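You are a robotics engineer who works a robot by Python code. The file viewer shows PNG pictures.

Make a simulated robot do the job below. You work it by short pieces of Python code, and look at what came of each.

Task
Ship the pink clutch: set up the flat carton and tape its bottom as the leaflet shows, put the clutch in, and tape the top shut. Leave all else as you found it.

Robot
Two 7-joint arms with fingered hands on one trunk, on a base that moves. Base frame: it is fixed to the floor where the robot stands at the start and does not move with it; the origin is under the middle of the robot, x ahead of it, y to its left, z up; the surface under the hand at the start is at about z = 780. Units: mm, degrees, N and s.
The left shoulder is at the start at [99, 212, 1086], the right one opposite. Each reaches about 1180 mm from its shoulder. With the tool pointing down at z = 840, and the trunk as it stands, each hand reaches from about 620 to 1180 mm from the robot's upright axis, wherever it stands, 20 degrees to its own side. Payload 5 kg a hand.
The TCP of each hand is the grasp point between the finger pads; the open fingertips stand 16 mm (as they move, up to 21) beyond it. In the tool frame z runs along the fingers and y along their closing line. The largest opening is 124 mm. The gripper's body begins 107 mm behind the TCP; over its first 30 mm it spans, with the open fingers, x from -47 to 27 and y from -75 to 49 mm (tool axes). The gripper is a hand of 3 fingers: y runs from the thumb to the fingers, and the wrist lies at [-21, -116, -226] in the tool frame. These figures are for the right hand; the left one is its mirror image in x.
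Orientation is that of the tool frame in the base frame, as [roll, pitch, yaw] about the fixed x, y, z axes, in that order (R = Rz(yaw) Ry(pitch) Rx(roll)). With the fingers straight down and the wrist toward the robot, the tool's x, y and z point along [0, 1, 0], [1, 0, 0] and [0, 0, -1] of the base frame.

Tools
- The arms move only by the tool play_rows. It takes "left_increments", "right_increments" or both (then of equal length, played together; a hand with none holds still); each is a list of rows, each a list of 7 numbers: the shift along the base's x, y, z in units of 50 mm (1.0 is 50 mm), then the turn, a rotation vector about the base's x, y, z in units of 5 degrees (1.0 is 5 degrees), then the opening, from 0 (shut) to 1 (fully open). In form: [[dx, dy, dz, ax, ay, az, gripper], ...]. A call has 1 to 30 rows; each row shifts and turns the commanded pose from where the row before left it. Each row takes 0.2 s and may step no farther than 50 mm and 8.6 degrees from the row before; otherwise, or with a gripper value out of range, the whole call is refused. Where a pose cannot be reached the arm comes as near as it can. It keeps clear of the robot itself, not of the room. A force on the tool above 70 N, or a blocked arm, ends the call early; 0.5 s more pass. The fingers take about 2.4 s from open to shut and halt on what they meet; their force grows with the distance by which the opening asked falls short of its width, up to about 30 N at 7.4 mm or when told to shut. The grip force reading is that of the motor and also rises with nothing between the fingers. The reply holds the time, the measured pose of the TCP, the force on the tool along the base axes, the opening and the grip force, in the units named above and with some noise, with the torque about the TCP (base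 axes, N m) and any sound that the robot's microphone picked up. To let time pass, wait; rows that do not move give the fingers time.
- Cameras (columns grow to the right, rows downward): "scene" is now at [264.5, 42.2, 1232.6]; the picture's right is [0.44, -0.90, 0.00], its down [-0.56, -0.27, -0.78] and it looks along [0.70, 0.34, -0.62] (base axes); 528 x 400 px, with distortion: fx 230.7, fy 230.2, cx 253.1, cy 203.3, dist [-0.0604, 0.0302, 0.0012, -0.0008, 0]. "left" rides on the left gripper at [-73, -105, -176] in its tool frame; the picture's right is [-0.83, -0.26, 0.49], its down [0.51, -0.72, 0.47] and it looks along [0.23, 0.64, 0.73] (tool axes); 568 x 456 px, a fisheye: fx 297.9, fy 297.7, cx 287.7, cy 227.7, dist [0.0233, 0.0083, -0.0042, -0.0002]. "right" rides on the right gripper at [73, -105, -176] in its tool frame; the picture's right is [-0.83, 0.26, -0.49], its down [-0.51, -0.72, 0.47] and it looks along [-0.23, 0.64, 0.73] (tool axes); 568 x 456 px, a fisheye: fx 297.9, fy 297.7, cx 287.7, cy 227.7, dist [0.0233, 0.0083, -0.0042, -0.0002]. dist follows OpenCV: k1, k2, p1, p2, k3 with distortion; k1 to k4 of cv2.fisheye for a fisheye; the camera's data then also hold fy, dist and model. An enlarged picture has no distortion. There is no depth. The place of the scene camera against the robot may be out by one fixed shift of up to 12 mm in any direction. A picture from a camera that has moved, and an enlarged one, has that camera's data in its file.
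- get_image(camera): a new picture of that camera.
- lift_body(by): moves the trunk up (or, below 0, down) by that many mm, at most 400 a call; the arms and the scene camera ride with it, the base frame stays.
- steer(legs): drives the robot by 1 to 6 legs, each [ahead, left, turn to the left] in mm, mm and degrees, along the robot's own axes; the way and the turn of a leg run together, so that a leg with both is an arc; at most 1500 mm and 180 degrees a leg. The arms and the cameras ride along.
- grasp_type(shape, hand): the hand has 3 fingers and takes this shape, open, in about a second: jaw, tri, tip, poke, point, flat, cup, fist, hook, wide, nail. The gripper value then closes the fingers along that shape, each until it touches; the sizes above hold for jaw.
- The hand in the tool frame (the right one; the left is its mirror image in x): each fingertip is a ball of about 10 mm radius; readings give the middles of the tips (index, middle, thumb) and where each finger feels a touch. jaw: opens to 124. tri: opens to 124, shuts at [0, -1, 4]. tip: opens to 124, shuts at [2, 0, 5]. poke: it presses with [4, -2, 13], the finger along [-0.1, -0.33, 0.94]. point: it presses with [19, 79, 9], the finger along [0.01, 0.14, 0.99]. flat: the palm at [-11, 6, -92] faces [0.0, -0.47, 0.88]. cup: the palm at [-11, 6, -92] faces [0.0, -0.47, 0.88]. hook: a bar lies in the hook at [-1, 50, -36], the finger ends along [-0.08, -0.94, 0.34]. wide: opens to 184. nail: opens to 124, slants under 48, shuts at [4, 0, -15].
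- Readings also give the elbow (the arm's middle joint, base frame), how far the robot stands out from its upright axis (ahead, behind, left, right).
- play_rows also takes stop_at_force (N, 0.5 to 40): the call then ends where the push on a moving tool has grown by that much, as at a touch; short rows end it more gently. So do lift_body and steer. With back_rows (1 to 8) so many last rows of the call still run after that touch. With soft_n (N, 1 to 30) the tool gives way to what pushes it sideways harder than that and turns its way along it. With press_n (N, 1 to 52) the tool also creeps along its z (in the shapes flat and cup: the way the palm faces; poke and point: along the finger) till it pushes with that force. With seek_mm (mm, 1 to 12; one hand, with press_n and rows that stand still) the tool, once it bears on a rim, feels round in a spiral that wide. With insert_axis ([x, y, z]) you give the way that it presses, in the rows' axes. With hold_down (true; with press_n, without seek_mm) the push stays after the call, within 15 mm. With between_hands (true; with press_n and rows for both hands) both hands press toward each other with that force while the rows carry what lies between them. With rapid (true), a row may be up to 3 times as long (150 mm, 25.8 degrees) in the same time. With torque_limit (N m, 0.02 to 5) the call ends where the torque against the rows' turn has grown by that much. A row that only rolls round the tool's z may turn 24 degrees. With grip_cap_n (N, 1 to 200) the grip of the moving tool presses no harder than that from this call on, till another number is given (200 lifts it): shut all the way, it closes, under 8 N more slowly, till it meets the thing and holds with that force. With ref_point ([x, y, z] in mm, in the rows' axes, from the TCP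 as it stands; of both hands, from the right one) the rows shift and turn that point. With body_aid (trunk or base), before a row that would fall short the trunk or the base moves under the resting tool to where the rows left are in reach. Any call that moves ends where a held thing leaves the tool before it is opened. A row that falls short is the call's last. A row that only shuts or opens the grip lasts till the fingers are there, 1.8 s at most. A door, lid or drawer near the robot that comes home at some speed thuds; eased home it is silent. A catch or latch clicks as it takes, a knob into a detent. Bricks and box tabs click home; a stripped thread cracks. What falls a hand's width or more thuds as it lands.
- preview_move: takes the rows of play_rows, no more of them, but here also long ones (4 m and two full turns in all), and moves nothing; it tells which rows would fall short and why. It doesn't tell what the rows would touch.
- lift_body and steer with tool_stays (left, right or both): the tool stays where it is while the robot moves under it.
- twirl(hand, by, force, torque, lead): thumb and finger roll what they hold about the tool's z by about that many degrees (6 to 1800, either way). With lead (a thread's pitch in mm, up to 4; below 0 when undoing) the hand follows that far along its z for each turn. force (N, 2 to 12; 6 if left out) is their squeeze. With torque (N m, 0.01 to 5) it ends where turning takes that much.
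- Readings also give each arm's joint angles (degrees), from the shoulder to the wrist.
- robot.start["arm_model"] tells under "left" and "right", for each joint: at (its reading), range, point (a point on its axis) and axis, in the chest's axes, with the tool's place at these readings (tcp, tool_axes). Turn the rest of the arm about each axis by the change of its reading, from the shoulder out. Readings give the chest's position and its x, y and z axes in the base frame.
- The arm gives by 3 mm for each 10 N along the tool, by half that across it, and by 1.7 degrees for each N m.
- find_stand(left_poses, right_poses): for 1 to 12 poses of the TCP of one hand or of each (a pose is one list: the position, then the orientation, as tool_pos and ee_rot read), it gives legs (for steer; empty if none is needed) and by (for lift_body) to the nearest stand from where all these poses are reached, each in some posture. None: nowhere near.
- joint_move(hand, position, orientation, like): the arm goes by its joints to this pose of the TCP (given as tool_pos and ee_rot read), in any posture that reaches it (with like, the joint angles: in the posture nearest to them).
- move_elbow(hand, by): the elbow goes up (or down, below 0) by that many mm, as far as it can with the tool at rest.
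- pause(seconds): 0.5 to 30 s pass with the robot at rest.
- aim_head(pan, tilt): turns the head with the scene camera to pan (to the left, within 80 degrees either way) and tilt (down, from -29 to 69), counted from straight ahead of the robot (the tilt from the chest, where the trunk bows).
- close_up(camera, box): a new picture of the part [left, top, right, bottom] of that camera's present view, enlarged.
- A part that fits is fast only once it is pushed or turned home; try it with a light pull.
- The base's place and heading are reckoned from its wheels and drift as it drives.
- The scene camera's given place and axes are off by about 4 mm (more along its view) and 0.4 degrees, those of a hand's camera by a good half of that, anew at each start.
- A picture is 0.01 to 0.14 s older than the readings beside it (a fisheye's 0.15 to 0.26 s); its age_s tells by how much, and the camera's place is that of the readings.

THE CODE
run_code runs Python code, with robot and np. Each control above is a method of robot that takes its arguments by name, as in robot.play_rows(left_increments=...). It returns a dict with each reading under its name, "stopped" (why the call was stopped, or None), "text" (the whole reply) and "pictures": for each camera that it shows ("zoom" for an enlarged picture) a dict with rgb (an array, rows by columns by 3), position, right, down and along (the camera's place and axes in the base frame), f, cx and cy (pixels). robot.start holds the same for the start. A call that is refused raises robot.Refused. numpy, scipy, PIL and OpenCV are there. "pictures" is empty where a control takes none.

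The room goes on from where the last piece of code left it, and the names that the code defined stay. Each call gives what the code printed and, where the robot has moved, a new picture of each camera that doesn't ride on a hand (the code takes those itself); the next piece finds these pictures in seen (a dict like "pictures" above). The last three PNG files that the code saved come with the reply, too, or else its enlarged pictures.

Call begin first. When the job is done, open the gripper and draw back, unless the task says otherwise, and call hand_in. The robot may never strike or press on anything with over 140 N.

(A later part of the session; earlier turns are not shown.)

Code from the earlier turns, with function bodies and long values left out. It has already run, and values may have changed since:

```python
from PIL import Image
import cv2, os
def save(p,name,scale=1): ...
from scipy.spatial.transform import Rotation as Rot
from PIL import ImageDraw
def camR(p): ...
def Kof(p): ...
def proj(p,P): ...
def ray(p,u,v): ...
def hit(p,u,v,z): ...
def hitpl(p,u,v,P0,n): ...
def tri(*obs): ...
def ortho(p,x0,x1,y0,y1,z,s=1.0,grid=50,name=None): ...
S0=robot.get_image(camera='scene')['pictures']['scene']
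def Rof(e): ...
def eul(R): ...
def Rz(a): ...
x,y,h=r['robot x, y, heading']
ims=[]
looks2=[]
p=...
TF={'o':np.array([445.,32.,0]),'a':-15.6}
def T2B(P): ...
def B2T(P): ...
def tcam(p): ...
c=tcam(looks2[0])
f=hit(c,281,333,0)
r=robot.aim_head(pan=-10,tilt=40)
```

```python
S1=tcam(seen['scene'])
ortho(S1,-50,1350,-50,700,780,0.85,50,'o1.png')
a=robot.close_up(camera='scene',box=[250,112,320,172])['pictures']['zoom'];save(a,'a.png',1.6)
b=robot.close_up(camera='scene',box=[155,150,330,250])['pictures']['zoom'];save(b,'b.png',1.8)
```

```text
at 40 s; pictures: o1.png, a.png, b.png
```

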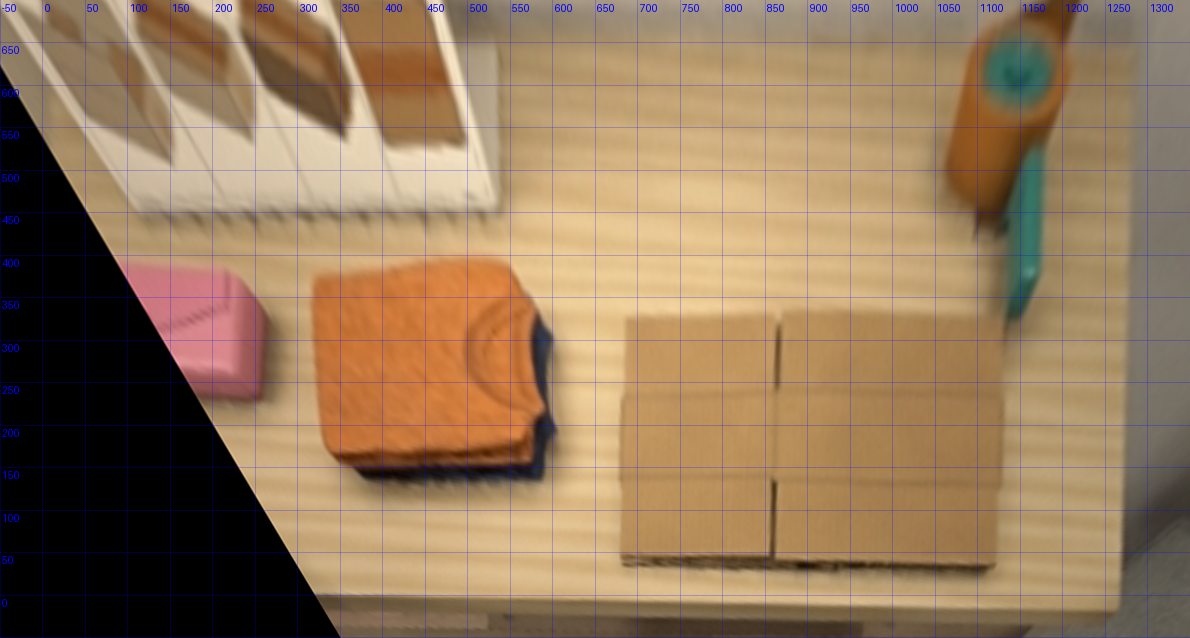

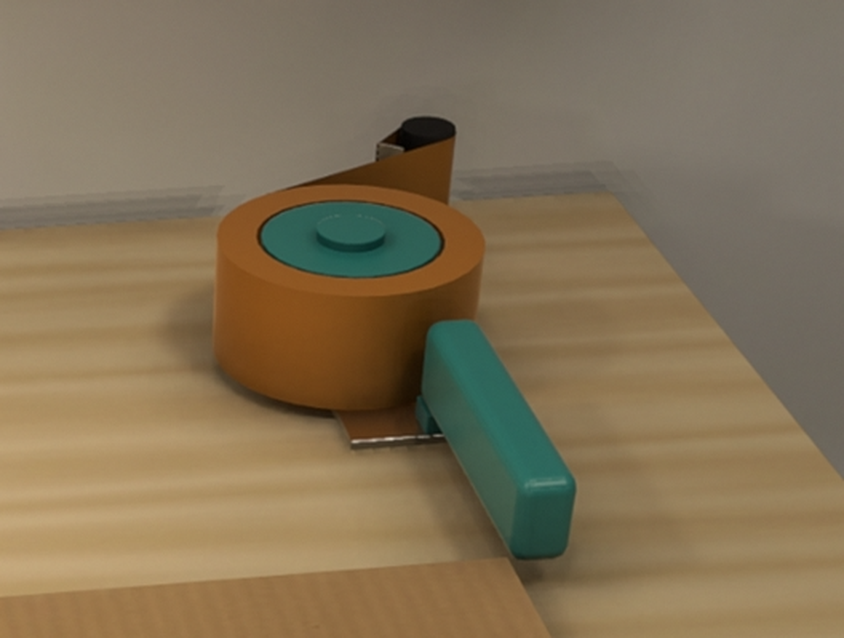

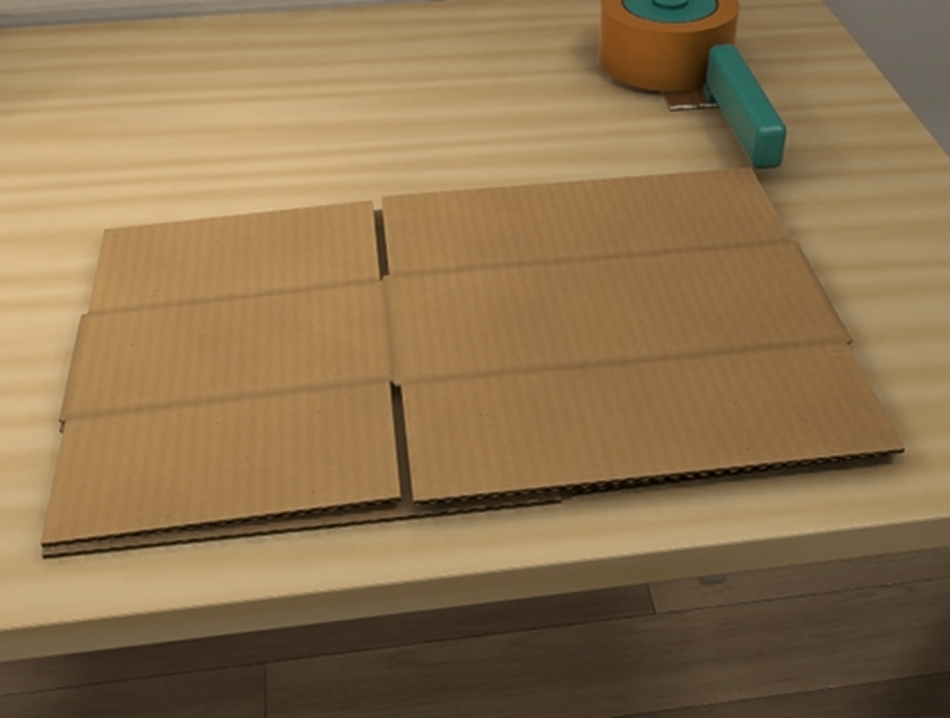

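```python
TF={'o':np.array([445.,32.,0]),'a':-15.6}
# refine the desk frame from the front edge seen now
e1=hit(tcam(seen['scene']),0,268,780);e2=hit(tcam(seen['scene']),376,223,780);print(e1,e2)
ST={}
def upd(r):
    for k,v in r.items():
        if k not in('pictures','text'): ST[k]=v
    return r
def RT(): return Rz(TF['a'])
def pos(h): return B2T(ST[h+'_tool_pos'])
def ori(h): return RT().T@Rof(ST[h+'_ee_rot'])
def frc(h): return RT().T@np.array(ST[h+'_force'])
def trq(h): return RT().T@np.array(ST[h+'_torque'])
GR={'left':1.0,'right':1.0}
def rep(hs=('left','right')):
    if isinstance(hs,str): hs=[hs]
    print('t',ST['clock'],'stopped:',ST.get('stopped'))
    for h in hs:
        R=ori(h)
        print(' ',h,'p',pos(h),'z',np.round(R[:,2],2).tolist(),'y',np.round(R[:,1],2).tolist(),'F',frc(h),'T',np.round(trq(h),2).tolist(),'gap',ST[h+'_finger_gap'],'gf',ST[h+'_grip_force'],'q',np.round(ST[h+'_joint angles']).astype(int).tolist())
KNOWN=('clock','left_tool','left_ee','left_force:','left_torque:','left_finger_gap','left_grip_force','left_shape','left_fingertips','left_joint','left_elbow','right_tool','right_ee','right_force:','right_torque:','right_finger_gap','right_grip_force','right_shape','right_fingertips','right_joint','right_elbow','trunk travel','robot x','stands out','chest','head pan')
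def extra(r):
    for l in r['text'].split('\n'):
        if not l.startswith(KNOWN): print('   >>',l)
def mkR(z,y):
    z=np.array(z,float);z/=np.linalg.norm(z);y=np.array(y,float);y-=z*(y@z);y/=np.linalg.norm(y)
    return np.stack([np.cross(y,z),y,z],1)
def rotv(axis,deg):
    a=np.array(axis,float);return Rot.from_rotvec(a/np.linalg.norm(a)*np.radians(deg)).as_matrix()
def mkrow(dp,dR,g):
    rv=np.degrees(Rot.from_matrix(dR).as_rotvec())
    return list(RT()@dp/50)+list(RT()@rv/5)+[float(np.clip(g,0,1))]
def seg(p0,R0,p1,R1,n):
    rv=Rot.from_matrix(R1@R0.T).as_rotvec()
    return [(p0+(p1-p0)*i/n,Rot.from_rotvec(rv*i/n).as_matrix()@R0) for i in range(1,n+1)]
def nsteps(p0,R0,p1,R1,step,ang):
    return max(1,int(np.ceil(np.linalg.norm(p1-p0)/step-1e-6)),int(np.ceil(np.degrees(Rot.from_matrix(R1@R0.T).magnitude())/ang-1e-6)))
def torows(p,R,path,g):
    rows=[]
    for i,(q,Q) in enumerate(path):
        rows.append(mkrow(q-p,Q@R.T,g[i] if hasattr(g,'__len__') else g));p,R=q,Q
    return rows
def play(L=None,R=None,quiet=False,**kw):
    n=len(L if L is not None else R)
    for i in range(0,n,30):
        a={}
        if L is not None: a['left_increments']=L[i:i+30]
        if R is not None: a['right_increments']=R[i:i+30]
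        r=upd(robot.play_rows(**a,**kw))
        if L is not None: GR['left']=a['left_increments'][-1][6]
        if R is not None: GR['right']=a['right_increments'][-1][6]
        if not quiet: extra(r)
        if r['stopped']: break
    return r
def go(h,p=None,R=None,g=None,step=30,ang=7,d=None,hold=0,**kw):
    p0,R0=pos(h),ori(h)
    p1=p0+np.array(d,float) if d is not None else (p0 if p is None else np.array(p,float));R1=R0 if R is None else R
    g=GR[h] if g is None else g
    rows=torows(p0,R0,seg(p0,R0,p1,R1,nsteps(p0,R0,p1,R1,step,ang)),g)+[[0]*6+[g]]*hold
    return play(**{('L' if h=='left' else 'R'):rows},**kw)
def follow(h,path,g=None,**kw):
    g=GR[h] if g is None else g
    return play(**{('L' if h=='left' else 'R'):torows(pos(h),ori(h),path,g)},**kw)
def go2(pl=None,Rl=None,pr=None,Rr=None,gl=None,gr=None,step=30,ang=7,**kw):
    A={}
    for h,p,R in(('left',pl,Rl),('right',pr,Rr)):
        A[h]=(pos(h),ori(h),pos(h) if p is None else np.array(p,float),ori(h) if R is None else R)
    n=max(nsteps(*A[h],step,ang) for h in A)
    return play(L=torows(*A['left'][:2],seg(*A['left'],n),GR['left'] if gl is None else gl),R=torows(*A['right'][:2],seg(*A['right'],n),GR['right'] if gr is None else gr),**kw)
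def grip(h,g,n=1,**kw): return play(**{('L' if h=='left' else 'R'):[[0]*6+[g]]*n},**kw)
def jm(h,p,R,like=None):
    k={} if like is None else {'like':[float(x) for x in like]}
    r=upd(robot.joint_move(hand=h,position=T2B(p).tolist(),orientation=eul(RT()@R).tolist(),**k));extra(r);return r
def pic(c,name=None,s=1.5):
    r=upd(robot.get_image(camera=c));p=tcam(r['pictures'][c])
    if name: save(p,name,s)
    return p
def zoom(c,box,name=None,s=1.5):
    p=tcam(robot.close_up(camera=c,box=[int(b) for b in box])['pictures']['zoom'])
    if name: save(p,name,s)
    return p
def zoomat(c,P,half,name=None,s=1.5,base=None):
    b=base or pic(c);u,v=proj(b,P);H,W=b['rgb'].shape[:2];hw=half;hh=half*H/W
    u=np.clip(u,hw,W-hw);v=np.clip(v,hh,H-hh)
    return zoom(c,[u-hw,v-hh,u+hw,v+hh],name,s)
# kinematics
AM=robot.start['arm_model']
def chest(): 
    return B2T(ST['chest position']),RT().T@np.array(ST['chest axes']).T
def fk(h,q,ch=None):
    m=AM[h];R=np.eye(3);t=np.zeros(3);pts=[];axs=[]
    for i in range(7):
        a=np.array(m['axis'][i],float);a/=np.linalg.norm(a);p=np.array(m['point'][i],float)
        pts.append(R@p+t);axs.append(R@a)
        th=np.radians(q[i]-m['at'][i]);K=np.array([[0,-a[2],a[1]],[a[2],0,-a[0]],[-a[1],a[0],0]])
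        Ri=np.eye(3)+np.sin(th)*K+(1-np.cos(th))*K@K
        t=R@(p-Ri@p)+t;R=R@Ri
    cp,cR=ch or chest()
    return cR@(R@np.array(m['tcp'])+t)+cp,cR@R@np.array(m['tool_axes']).T,np.array(pts)@cR.T+cp,np.array(axs)@cR.T
def ik(h,p,R,q0,ch=None,it=60,marg=4):
    ch=ch or chest();q=np.array(q0,float);rg=np.array(AM[h]['range']);lo=rg[:,0]+marg;hi=rg[:,1]-marg
    for _ in range(it):
        P,Q,pts,axs=fk(h,q,ch)
        e=np.r_[(p-P)/300,Rot.from_matrix(R@Q.T).as_rotvec()]
        if np.linalg.norm(e)<1e-3: break
        J=np.vstack([np.cross(axs,P-pts).T/300,axs.T])
        for k in range(3):
            dq=J.T@np.linalg.solve(J@J.T+0.003*np.eye(6),e)
            blk=((q<=lo+1e-6)&(dq<0))|((q>=hi-1e-6)&(dq>0))
            if not blk.any(): break
            J[:,blk]=0
        dq=np.degrees(dq);dq*=min(1,20/np.abs(dq).max().clip(1e-9))
        q=np.clip(q+dq,lo,hi)
    P,Q,pts,axs=fk(h,q,ch)
    return q,np.linalg.norm(p-P),np.degrees(Rot.from_matrix(R@Q.T).magnitude()),pts
def iks(h,p,R,n=25,ch=None,show=True):
    rg=np.array(AM[h]['range']);rng=np.random.default_rng(0);out=[]
    for i in range(n):
        q,e,a,pts=ik(h,np.array(p,float),R,rng.uniform(rg[:,0]*0.8,rg[:,1]*0.8),ch)
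        if e<2 and a<1: out.append((np.minimum(q-rg[:,0],rg[:,1]-q).min(),q,pts))
    out.sort(key=lambda x:-x[0])
    if show:
        for m,q,pts in out[:4]: print('   m',round(m),np.round(q).astype(int).tolist(),'elbow',pts[3].round(),'wrist',pts[5].round())
        if not out: print('   none')
    return out
upd(robot.get_image(camera='scene'));rep()
for h in('left','right'): print(fk(h,ST[h+'_joint angles'])[:2])
print(chest())
```

```text
[321.    0.2 780. ] [1261.7  -18.8  780. ]
Traceback (most recent call last):
  File "code11", line 127, in <module>
    upd(robot.get_image(camera='scene'));rep()
                                         ~~~^^
  File "code11", line 18, in rep
    print('t',ST['clock'],'stopped:',ST.get('stopped'))
              ~~^^^^^^^^^
KeyError: 'clock'
at 40 s; pictures: none, as the robot has not moved
```

```python
o=T2B([0,6.7,0]);TF={'o':o,'a':-15.6-1.16}
def rd(t=0.5): return upd(robot.pause(seconds=t))
rd();rep()
for h in('left','right'): print(fk(h,ST[h+'_joint angles'])[:2])
print(chest(),ST['robot x, y, heading'],TF)
def base(): 
    x,y,h=ST['robot x, y, heading'];return np.r_[B2T([x,y,0])[:2],h-TF['a']]
print(base())
Rd=mkR([0,0,-1],[0,1,0])
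for p in [[1150,350,1000],[1150,250,1000]]:
    for R in (Rd,mkR([0,0.5,-0.85],[0,1,0])):
        print(p);iks('right',p,R)
```

```text
t 40.9 stopped: None
  left p [ 363.2 -161.6  985. ] z [0.0, 0.0, -1.0] y [-0.02, 1.0, 0.0] F [ 0.3 -0.3 -0.3] T [0.01, -0.02, 0.01] gap 124.0 gf 0.0 q [32, 66, 41, 134, 75, -100, 27]
  right p [1299.3 -145.9  999.8] z [-0.0, -0.0, -1.0] y [-0.02, 1.0, -0.0] F [-0.4 -0.  -0.4] T [0.01, -0.02, 0.01] gap 124.0 gf 0.0 q [11, 74, 57, 134, 80, -91, 30]
(array([ 363.6, -160.7,  985.1]), array([[-1., -0., -0.],
       [-0.,  1., -0.],
       [ 0., -0., -1.]]))
(array([1299.5, -146.2,  999.4]), array([[-1., -0.,  0.],
       [-0.,  1., -0.],
       [-0., -0., -1.]]))
(array([ 840.2, -580. , 1097.8]), array([[-0. , -1. , -0. ],
       [ 0.8, -0. ,  0.6],
       [-0.6,  0. ,  0.8]])) [1060.5, -837.9, 74.3] {'o': array([446.8,  38.5,   0. ]), 'a': -16.759999999999998}
[ 840.3 -662.2   91.1]
[1150, 350, 1000]
   m 40 [125, 39, -68, 65, 64, -75, 25] elbow [1318. -161. 1090.] wrist [1171.  234. 1226.]
   m 29 [112, 31, -38, 65, 44, -86, 16] elbow [1271. -140. 1010.] wrist [1171.  234. 1226.]
   m 19 [108, -4, 25, 65, -18, -95, -20] elbow [1028.  -96.  967.] wrist [1171.  234. 1226.]
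   m 15 [122, 38, -61, 65, -120, 78, -157] elbow [1312. -157. 1072.] wrist [1171.  234. 1226.]
[1150, 350, 1000]
   m 55 [115, 51, -67, 89, 37, -51, 48] elbow [1398. -232. 1036.] wrist [1171.  136. 1136.]
   m 54 [96, 41, -36, 89, 31, -61, 30] elbow [1343. -214.  925.] wrist [1171.  136. 1136.]
   m 53 [94, 38, -31, 89, 29, -62, 27] elbow [1328. -210.  908.] wrist [1171.  136. 1136.]
   m 41 [129, 53, -88, 89, 40, -45, 58] elbow [1407. -238. 1102.] wrist [1171.  136. 1136.]
[1150, 250, 1000]
   m 34 [120, 49, -64, 87, 63, -81, 34] elbow [1388. -218. 1067.] wrist [1171.  134. 1226.]
   m 25 [117, 48, -58, 87, -119, 84, -147] elbow [1381. -213. 1047.] wrist [1171.  134. 1226.]
   m 19 [-44, 128, 92, 87, 74, -70, 38] elbow [1401. -236. 1145.] wrist [1171.  134. 1226.]
   m 13 [-17, 134, 50, 87, 92, -50, 41] elbow [1369. -258. 1281.] wrist [1171.  134. 1226.]
[1150, 250, 1000]
   m 38 [108, 60, -61, 106, 35, -58, 53] elbow [1445. -293. 1021.] wrist [1171.   36. 1136.]
   m 38 [89, 49, -32, 106, 31, -67, 37] elbow [1396. -274.  913.] wrist [1171.   36. 1136.]
   m 38 [88, 48, -31, 106, 31, -67, 36] elbow [1392. -273.  907.] wrist [1171.   36. 1136.]
   m 38 [118, 62, -73, 106, 36, -55, 58] elbow [1452. -298. 1058.] wrist [1171.   36. 1136.]
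at 41 s; pictures: scene
```

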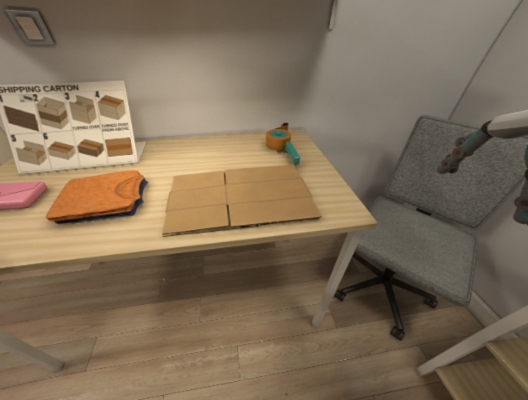

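```python
r=upd(robot.steer(legs=[[90,-50,-1.1]]));print(base())
go('right',[1230,200,1000],Rd);go('right',[1230,470,950],Rd);rep('right')
G1=pic('right','a.png')
g1=zoomat('right',[1130,500,810],110,'b.png',1.8,G1)
```

```text
[ 890.6 -575.4   89.9]
   >> right joints allow a turn about the tool's z of: [140.0, -180.0]
   >> right joints allow a turn about the tool's z of: [30.0, -30.0]
t 48.0 stopped: None
  right p [1229.6  471.2  949.4] z [0.0, 0.0, -1.0] y [0.0, 1.0, 0.0] F [-0.6  0.5 -0.4] T [-0.01, -0.0, 0.04] gap 124.0 gf 0.0 q [-33, 147, 57, 56, 103, -48, 22]
at 48 s; pictures: scene, a.png, b.png
```

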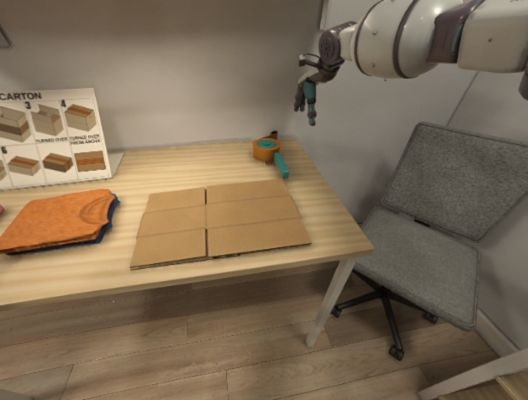

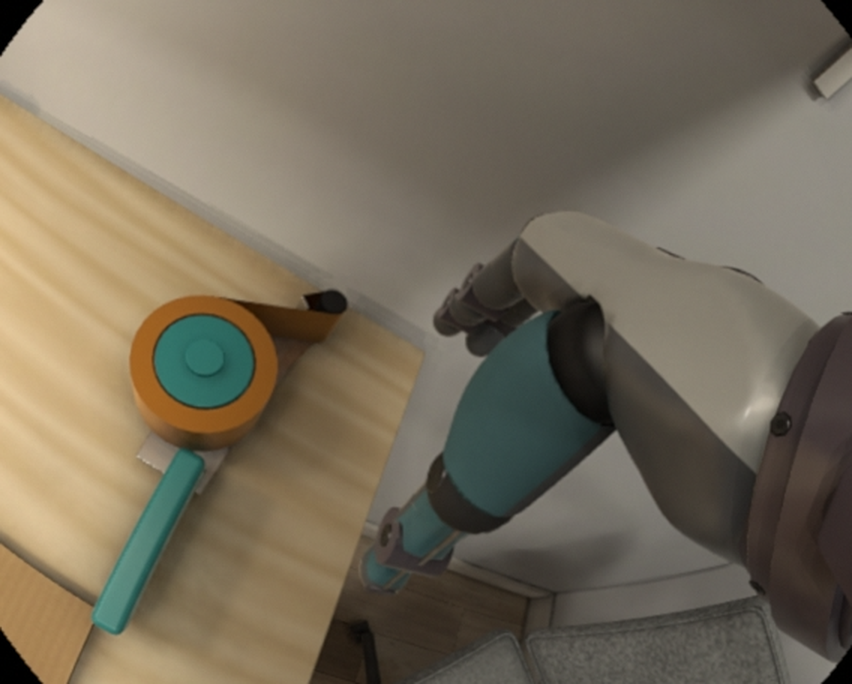

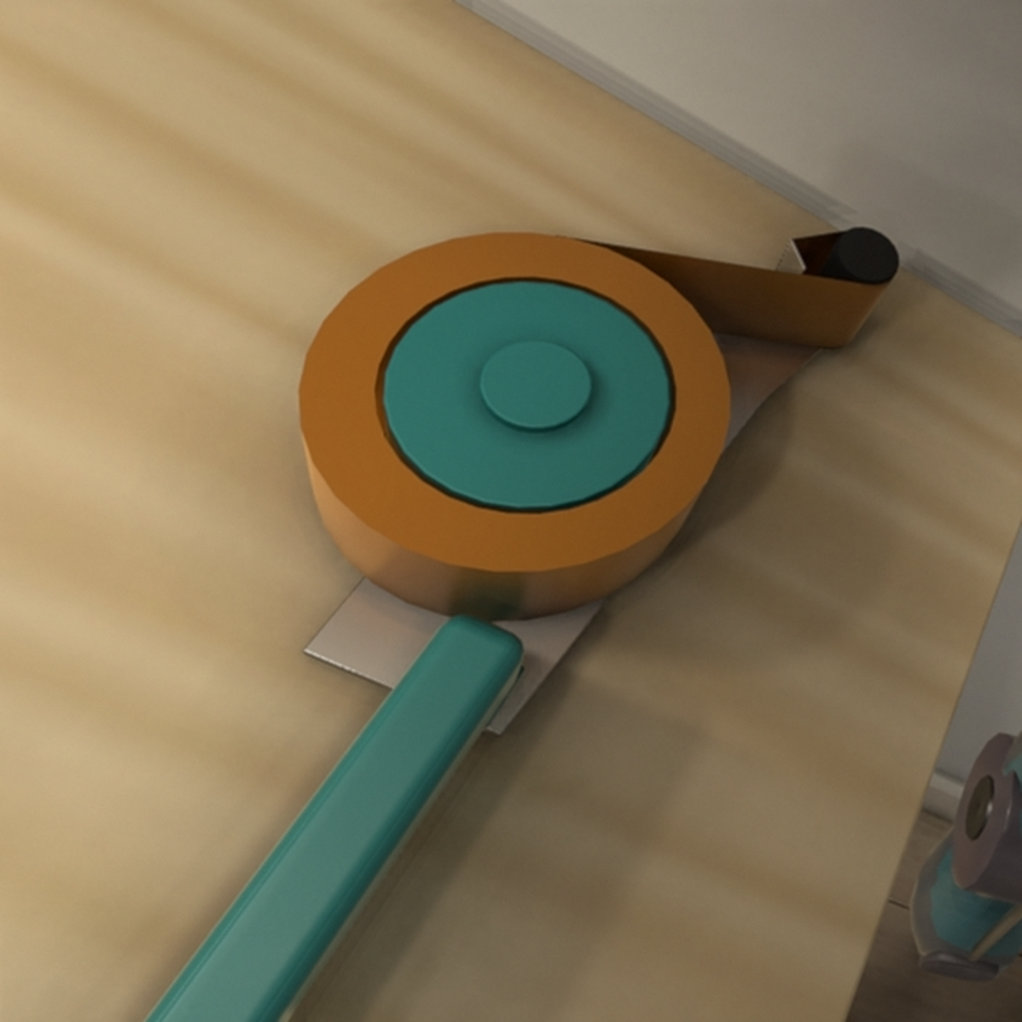

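```python
g1n=zoom('right',[190,180,250,240],'a.png',1.5)
go('right',[1100,480,950],Rd);rep('right')
G2=pic('right')
g2=zoomat('right',[1130,520,810],110,'b.png',1.8,G2)
g2n=zoomat('right',[1140,590,810],40,'c.png',1.5,G2)
```

```text
>> right hand out of reach, approached as far as the arm can: row 3 (row 3: joint 2 at its end (1 is at the shoulder); short by 15.0 mm and 0.0 degrees)
   >> right joints allow a turn about the tool's z of: [0.0, -10.0]
t 49.0 stopped: None
  right p [1166.4  474.6  951.3] z [-0.0, 0.01, -1.0] y [-0.0, 1.0, 0.01] F [-0.5 -0.5  0.1] T [0.05, 0.03, -0.01] gap 124.0 gf 0.1 q [-47, 147, 88, 57, 78, -61, 27]
at 49 s; pictures: scene, a.png, b.png, c.png
```

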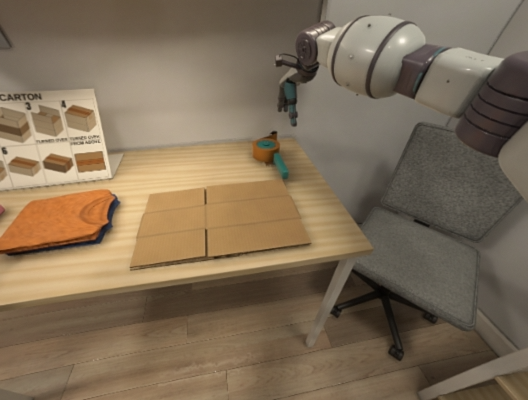

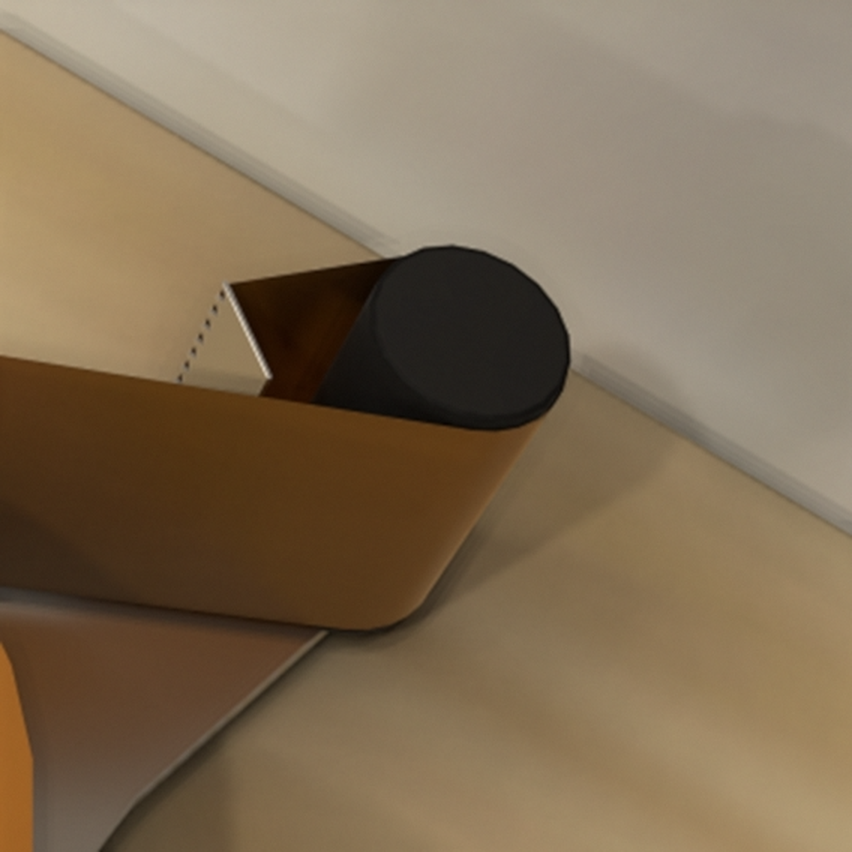

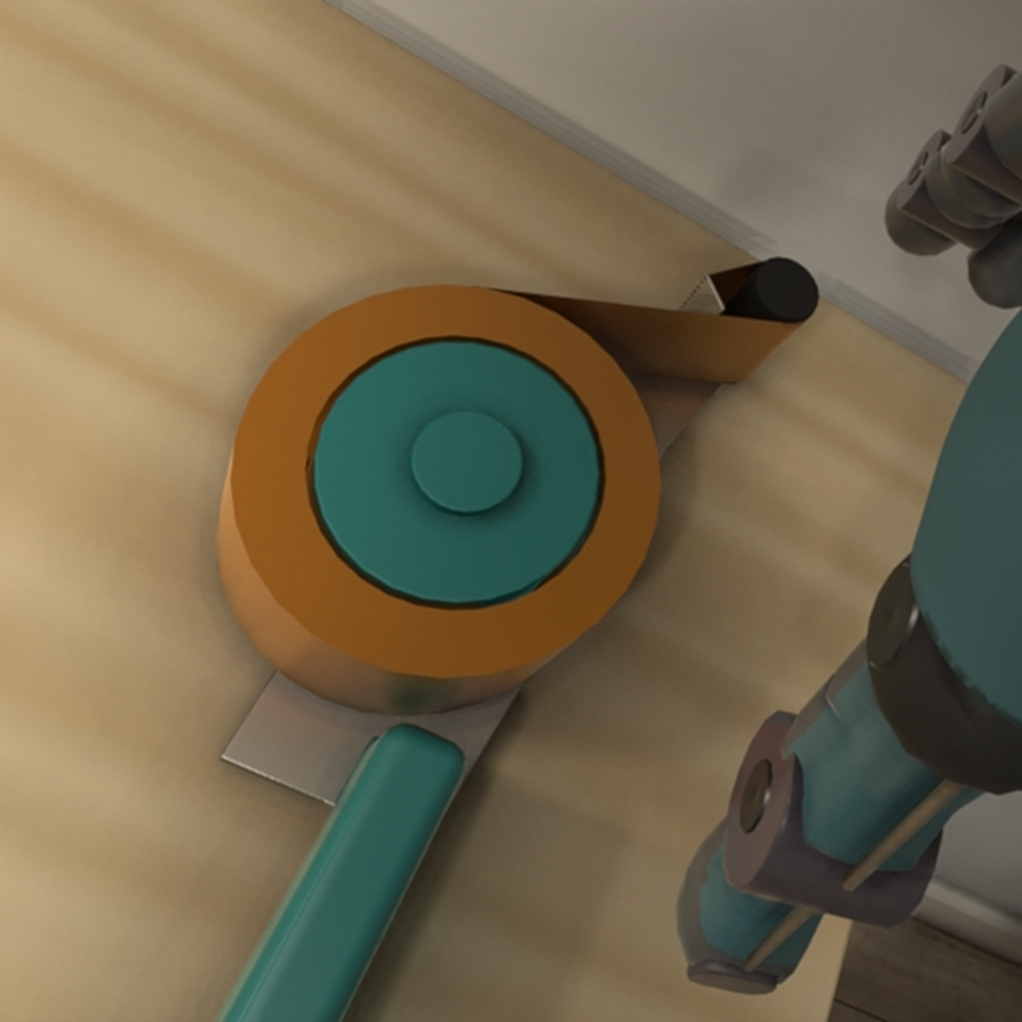

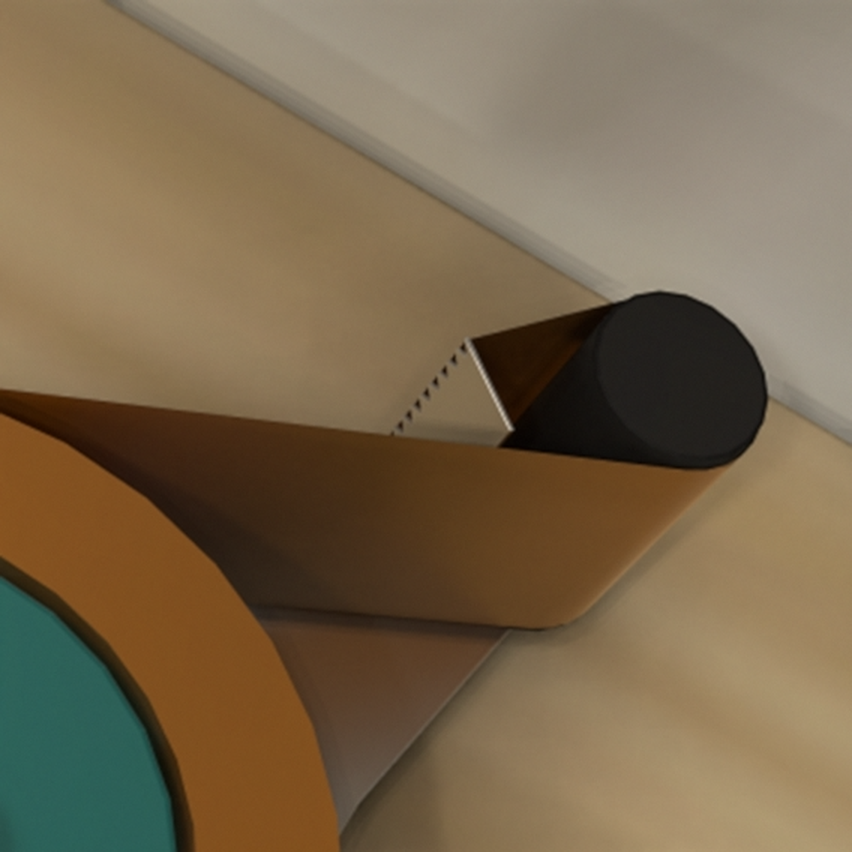

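```python
S2=pic('scene');s2=zoomat('scene',[1135,480,810],35,None,1,S2)
print('hub',tri((g1,536/1.8,385/1.8),(g2,467/1.8,462/1.8)))
print('roller',tri((g1n,472/1.5,335/1.5),(g2n,680/1.5,378/1.5)))
print('blade tip',tri((g1n,226/1.5,285/1.5),(g2n,469/1.5,340/1.5)))
print('blade root',tri((g1n,270/1.5,378/1.5),(g2n,513/1.5,430/1.5)))
print('plate corner',tri((g1,305/1.8,651/1.8),(g2,222/1.8,757/1.8)))
ortho(g2,1040,1240,400,660,836,3.5,20,'a.png')
ortho(G1,1040,1240,300,660,826,2.5,20,'b.png')
save(s2,'c.png',1.6)
```

```text
hub (array([1101. ,  491.5,  848.3]), array([2.5, 2.5]))
roller (array([1158.1,  592. ,  845.2]), array([2.9, 2.9]))
blade tip (array([1133.8,  580.9,  845. ]), array([2.7, 2.7]))
blade root (array([1142.7,  573. ,  845.3]), array([2.7, 2.7]))
plate corner (array([1088.5,  421.2,  797.9]), array([2.4, 2.4]))
at 49 s; pictures: a.png, b.png, c.png
```

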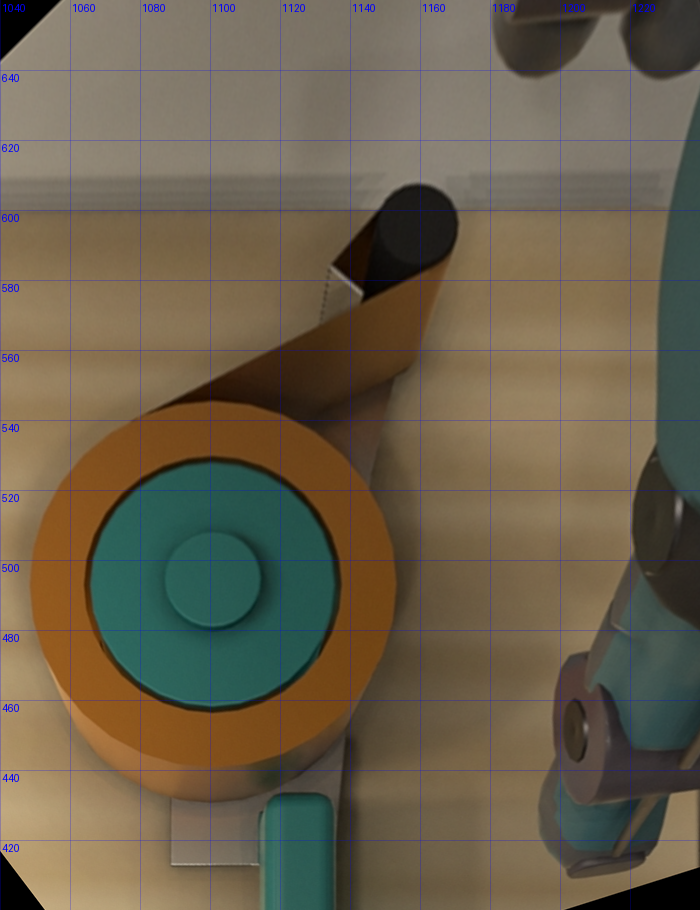

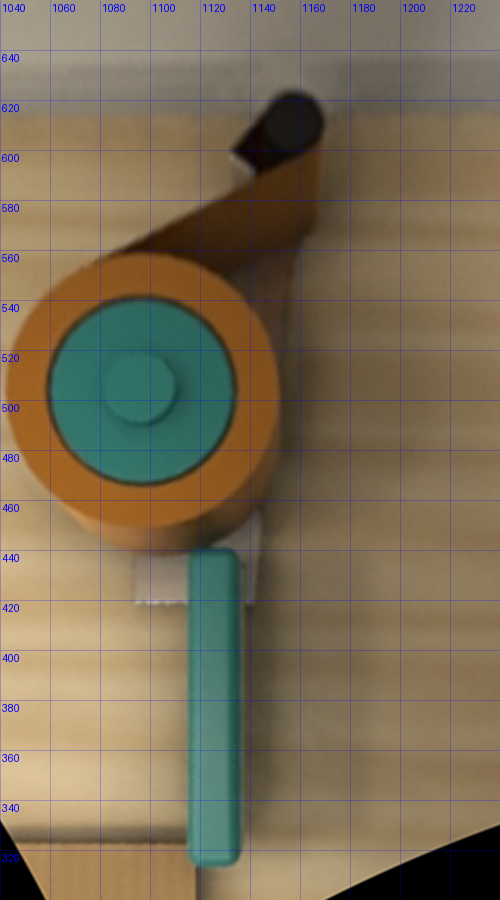

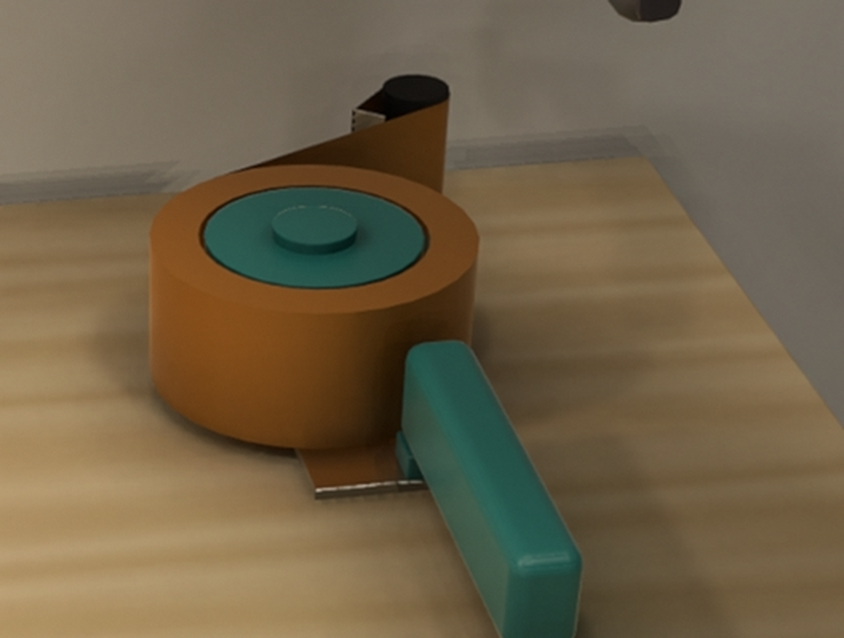

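```python
import time
go('right',[1230,250,1000],Rd);go('right',[1200,0,1000],Rd);rep('right')
o=iks('right',[1200,0,1000],Rd,40)
```

```text
   >> right joints allow a turn about the tool's z of: [110.0, -150.0]
   >> right joints allow a turn about the tool's z of: [120.0, -220.0]
t 53.9 stopped: None
  right p [1201.5   -0.7 1002. ] z [0.0, -0.01, -1.0] y [-0.0, 1.0, -0.01] F [ 0.7 -0.2  0.8] T [-0.01, -0.0, 0.01] gap 124.0 gf 0.1 q [-28, 99, 87, 137, 78, -82, 57]
   m 7 [108, 78, -47, 137, 75, -90, 55] elbow [1565. -346. 1067.] wrist [1221. -116. 1226.]
   m 7 [85, 66, -18, 137, 70, -103, 51] elbow [1537. -299.  974.] wrist [1221. -116. 1226.]
   m 7 [84, 65, -16, 137, 70, -105, 51] elbow [1532. -293.  964.] wrist [1221. -116. 1226.]
   m 7 [38, 137, 0, 137, 89, -34, 64] elbow [1427. -448. 1434.] wrist [1221. -116. 1226.]
at 54 s; pictures: scene
```

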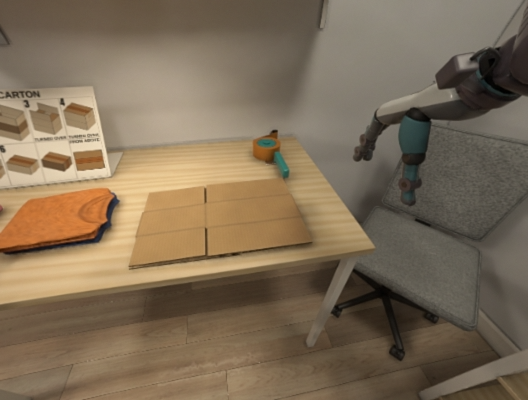

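```python
r=upd(robot.steer(legs=[[-200,0,0]]));print(base())
for nm,p,R in [('down',[1050,150,950],Rd),('fwd fingers up',[1050,50,830],mkR([0,1,0],[0,0,1])),('fwd thumb up',[1050,50,830],mkR([0,1,0],[0,0,-1])),('fwd fingers right',[1050,50,870],mkR([0,1,0],[1,0,0])),('fwd fingers left',[1050,50,870],mkR([0,1,0],[-1,0,0])),('down fingers right',[1050,150,1050],mkR([0,0,-1],[1,0,0])),('down fingers left',[1050,150,1050],mkR([0,0,-1],[-1,0,0]))]:
    print(nm);iks('right',p,R,30)
```

```text
[ 893.  -777.6   89.9]
down
   m 33 [119, 37, -67, 87, -124, 82, -134] elbow [1362. -273. 1044.] wrist [1071.   34. 1176.]
   m 31 [117, 36, -64, 87, 55, -84, 45] elbow [1358. -272. 1032.] wrist [1071.   34. 1176.]
   m 18 [152, 36, -117, 87, -100, 56, -123] elbow [1355. -299. 1241.] wrist [1071.   34. 1176.]
   m 16 [99, 22, -31, 87, 31, -99, 28] elbow [1261. -258.  902.] wrist [1071.   34. 1176.]
fwd fingers up
   m 39 [44, 17, -19, 105, 59, 30, -50] elbow [1232. -580.  629.] wrist [1071. -176.  714.]
   m 39 [52, 31, -36, 105, -102, -45, 120] elbow [1330. -534.  683.] wrist [1071. -176.  714.]
   m 39 [45, 20, -23, 105, 64, 33, -53] elbow [1256. -571.  639.] wrist [1071. -176.  714.]
   m 39 [48, 26, -29, 105, -108, -39, 123] elbow [1296. -554.  660.] wrist [1071. -176.  714.]
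fwd thumb up
   m 24 [67, 29, -34, 120, 9, -85, -138] elbow [1316. -432.  727.] wrist [1029. -176.  946.]
   m 24 [92, 46, -67, 120, 19, -78, -111] elbow [1422. -373.  889.] wrist [1029. -176.  946.]
   m 24 [87, 44, -61, 120, 18, -80, -115] elbow [1412. -382.  861.] wrist [1029. -176.  946.]
   m 17 [59, 15, -21, 120, 2, -87, -155] elbow [1216. -464.  666.] wrist [1029. -176.  946.]
fwd fingers right
   m 25 [55, 9, -30, 112, -61, -77, 147] elbow [1162. -494.  641.] wrist [ 934. -176.  849.]
   m 24 [51, 1, -23, 112, 114, 68, -38] elbow [1098. -522.  626.] wrist [ 934. -176.  849.]
   m 21 [59, 16, -37, 112, -57, -84, 151] elbow [1213. -466.  663.] wrist [ 934. -176.  849.]
   m 16 [65, 22, -44, 112, -52, -91, 156] elbow [1257. -437.  695.] wrist [ 934. -176.  849.]
fwd fingers left
   m 26 [52, 33, -16, 118, -127, 30, 80] elbow [1351. -529.  698.] wrist [1166. -176.  891.]
   m 26 [64, 50, -37, 118, 24, -16, -58] elbow [1455. -501.  807.] wrist [1166. -176.  891.]
   m 26 [65, 51, -39, 118, 20, -15, -52] elbow [1461. -498.  817.] wrist [1166. -176.  891.]
   m 26 [72, 56, -49, 118, -2, -14, -26] elbow [1482. -484.  859.] wrist [1166. -176.  891.]
down fingers right
   m 7 [154, 12, -120, 57, -85, 108, -57] elbow [1174. -244. 1283.] wrist [ 934.  129. 1276.]
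   m 4 [151, 14, -114, 57, -91, 111, -57] elbow [1183. -238. 1265.] wrist [ 934.  129. 1276.]
   m 4 [151, 14, -114, 57, -91, 111, -57] elbow [1183. -238. 1265.] wrist [ 934.  129. 1276.]
   m 4 [151, 14, -114, 57, -91, 111, -57] elbow [1183. -238. 1265.] wrist [ 934.  129. 1276.]
down fingers left
   m 25 [145, 27, -105, 48, -38, 83, 110] elbow [1285. -251. 1216.] wrist [1166.  171. 1276.]
   m 23 [133, 26, -75, 48, 116, -92, -63] elbow [1285. -235. 1145.] wrist [1166.  171. 1276.]
   m 19 [129, 25, -64, 48, -73, 96, 119] elbow [1276. -229. 1120.] wrist [1166.  171. 1276.]
   m 12 [123, 21, -46, 48, 92, -103, -60] elbow [1252. -218. 1082.] wrist [1166.  171. 1276.]
at 56 s; pictures: scene
```

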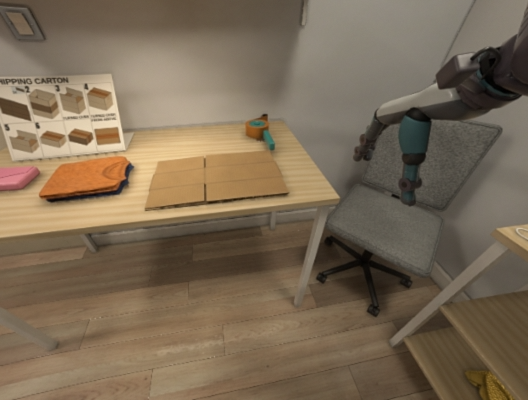

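```python
r=upd(robot.lift_body(by=200));extra(r);print(chest(),ST['trunk travel left (down, up)']);rep()
Rf=mkR([0,0.7,-0.7],[0,1,0])
o=iks('right',[1150,-20,1000],Rf,30)
```

```text
(array([ 890.6, -729.5, 1285.1]), array([[ 0. , -1. ,  0. ],
       [ 0.9,  0. ,  0.4],
       [-0.4,  0. ,  0.9]])) [-469.0, 94.0]
t 59.2 stopped: None
  left p [ 422.7 -261.9 1185.1] z [0.0, -0.01, -1.0] y [0.0, 1.0, -0.01] F [ 0.2 -0.1  0.1] T [-0.03, 0.02, 0.0] gap 124.0 gf 0.1 q [26, 70, 31, 130, 75, -97, 28]
  right p [1202.4 -202.7 1199.9] z [-0.0, -0.01, -1.0] y [0.0, 1.0, -0.01] F [-0.3 -0.3  0.4] T [-0.01, 0.03, 0.01] gap 124.0 gf 0.1 q [3, 110, 35, 132, 82, -66, 58]
   m 20 [65, 63, -61, 124, -17, -56, 87] elbow [1516. -538. 1107.] wrist [1171. -261. 1078.]
   m 20 [63, 63, -58, 124, -16, -55, 85] elbow [1514. -542. 1098.] wrist [1171. -261. 1078.]
   m 20 [57, 61, -50, 124, -16, -54, 81] elbow [1506. -552. 1072.] wrist [1171. -261. 1078.]
   m 20 [32, 26, -7, 124, 0, -48, 28] elbow [1312. -618.  856.] wrist [1171. -261. 1078.]
at 59 s; pictures: scene
```

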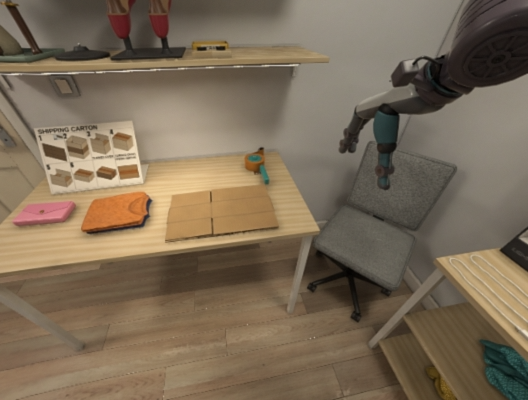

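```python
jm('right',[1120,-30,1000],Rf,like=[40,35,-20,124,-5,-50,40])
jm('left',[660,-30,1000],Rf,like=[40,35,20,124,5,-50,-40]);rep()
print(ST['left_elbow'],ST['right_elbow'])
r=upd(robot.aim_head(pan=0,tilt=35))
CL=pic('left','a.png');CR=pic('right','b.png')
```

```text
t 67.0 stopped: None
  left p [660.  -30.3 999.9] z [-0.0, 0.71, -0.7] y [0.0, 0.7, 0.71] F [0.5 0.1 0.1] T [0.03, 0.02, -0.03] gap 124.1 gf 0.0 q [45, 50, -35, 126, -14, -55, 66]
  right p [1119.8  -28.8  999.6] z [0.0, 0.71, -0.71] y [-0.0, 0.71, 0.71] F [1.1 0.6 0.1] T [-0.0, -0.02, -0.03] gap 124.0 gf 0.0 q [45, 50, -36, 126, -14, -55, 66]
[590.1, -600.1, 988.6] [1677.6, -929.0, 989.5]
at 68 s; pictures: scene, a.png, b.png
```

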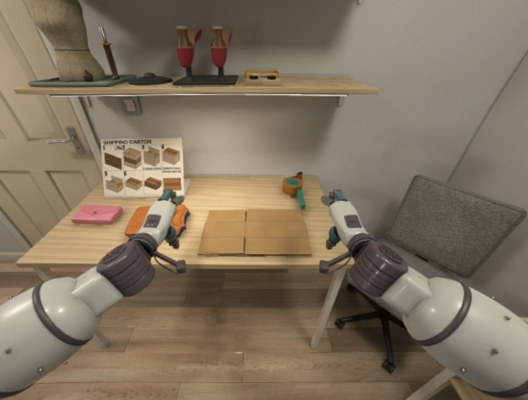

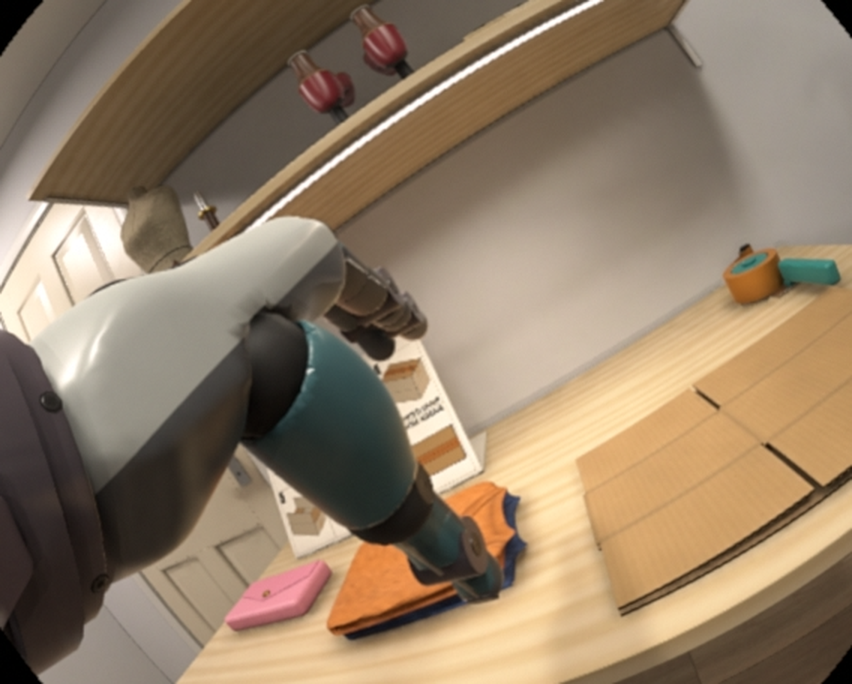

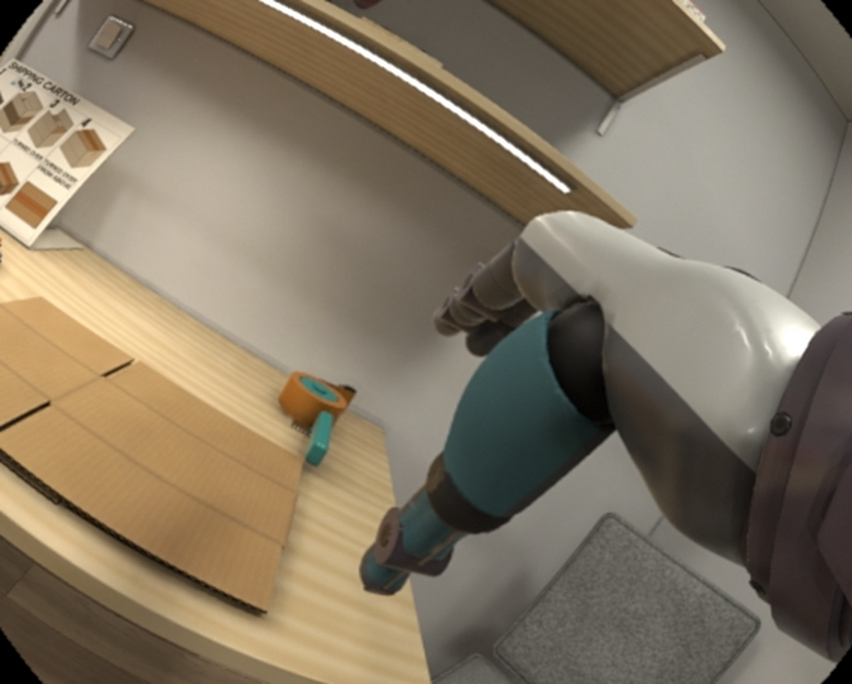

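```python
go('right',[1120,-100,900],Rf);go('right',[1080,-100,800],Rf,hold=2);rep('right')
E=pic('right')
def vortho(p,x0,x1,z0,z1,V,s=2.0,grid=20,name=None):
    X,Z=np.meshgrid(np.arange(x0,x1,1/s),np.arange(z1,z0,-1/s));uv=proj(p,np.stack([X,np.full_like(X,V),Z],-1)).astype(np.float32)
    I=Image.fromarray(cv2.remap(np.ascontiguousarray(p['rgb']),uv[...,0],uv[...,1],cv2.INTER_CUBIC));D=ImageDraw.Draw(I,'RGBA')
    if grid:
        for x in range(int(np.ceil(x0/grid)*grid),int(x1),grid):
            D.line([((x-x0)*s,0),((x-x0)*s,I.height)],fill=(0,0,255,50));D.text(((x-x0)*s+2,2),str(x),fill=(0,0,255,255))
        for y in range(int(np.ceil(z0/grid)*grid),int(z1),grid):
            D.line([(0,(z1-y)*s),(I.width,(z1-y)*s)],fill=(0,0,255,50));D.text((2,(z1-y)*s+2),str(y),fill=(0,0,255,255))
    if name:I.save(name)
    return I
e1=zoomat('right',[780,40,790],90,None,1,E);e2=zoomat('right',[1010,40,790],90,None,1,E)
A=vortho(e1,660,910,760,830,40,5);B=vortho(e2,890,1140,760,830,40,5)
Image.fromarray(np.vstack([A,B])).save('a.png');save(E,'b.png')
```

```text
>> right joints allow a turn about the tool's z of: [160.0, -100.0]
   >> left_mean force: [0.33, -0.16, 0.57]
   >> right_mean force: [-0.08, 0.37, -0.58]
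   >> right joints allow a turn about the tool's z of: [190.0, -120.0]
t 71.1 stopped: None
  right p [1079.8  -99.4  799.9] z [-0.0, 0.71, -0.71] y [0.0, 0.71, 0.71] F [-0.5 -0.3 -0.1] T [-0.01, 0.02, -0.02] gap 124.0 gf 0.0 q [26, 41, -38, 116, -45, -46, 82]
at 71 s; pictures: scene, a.png, b.png
```

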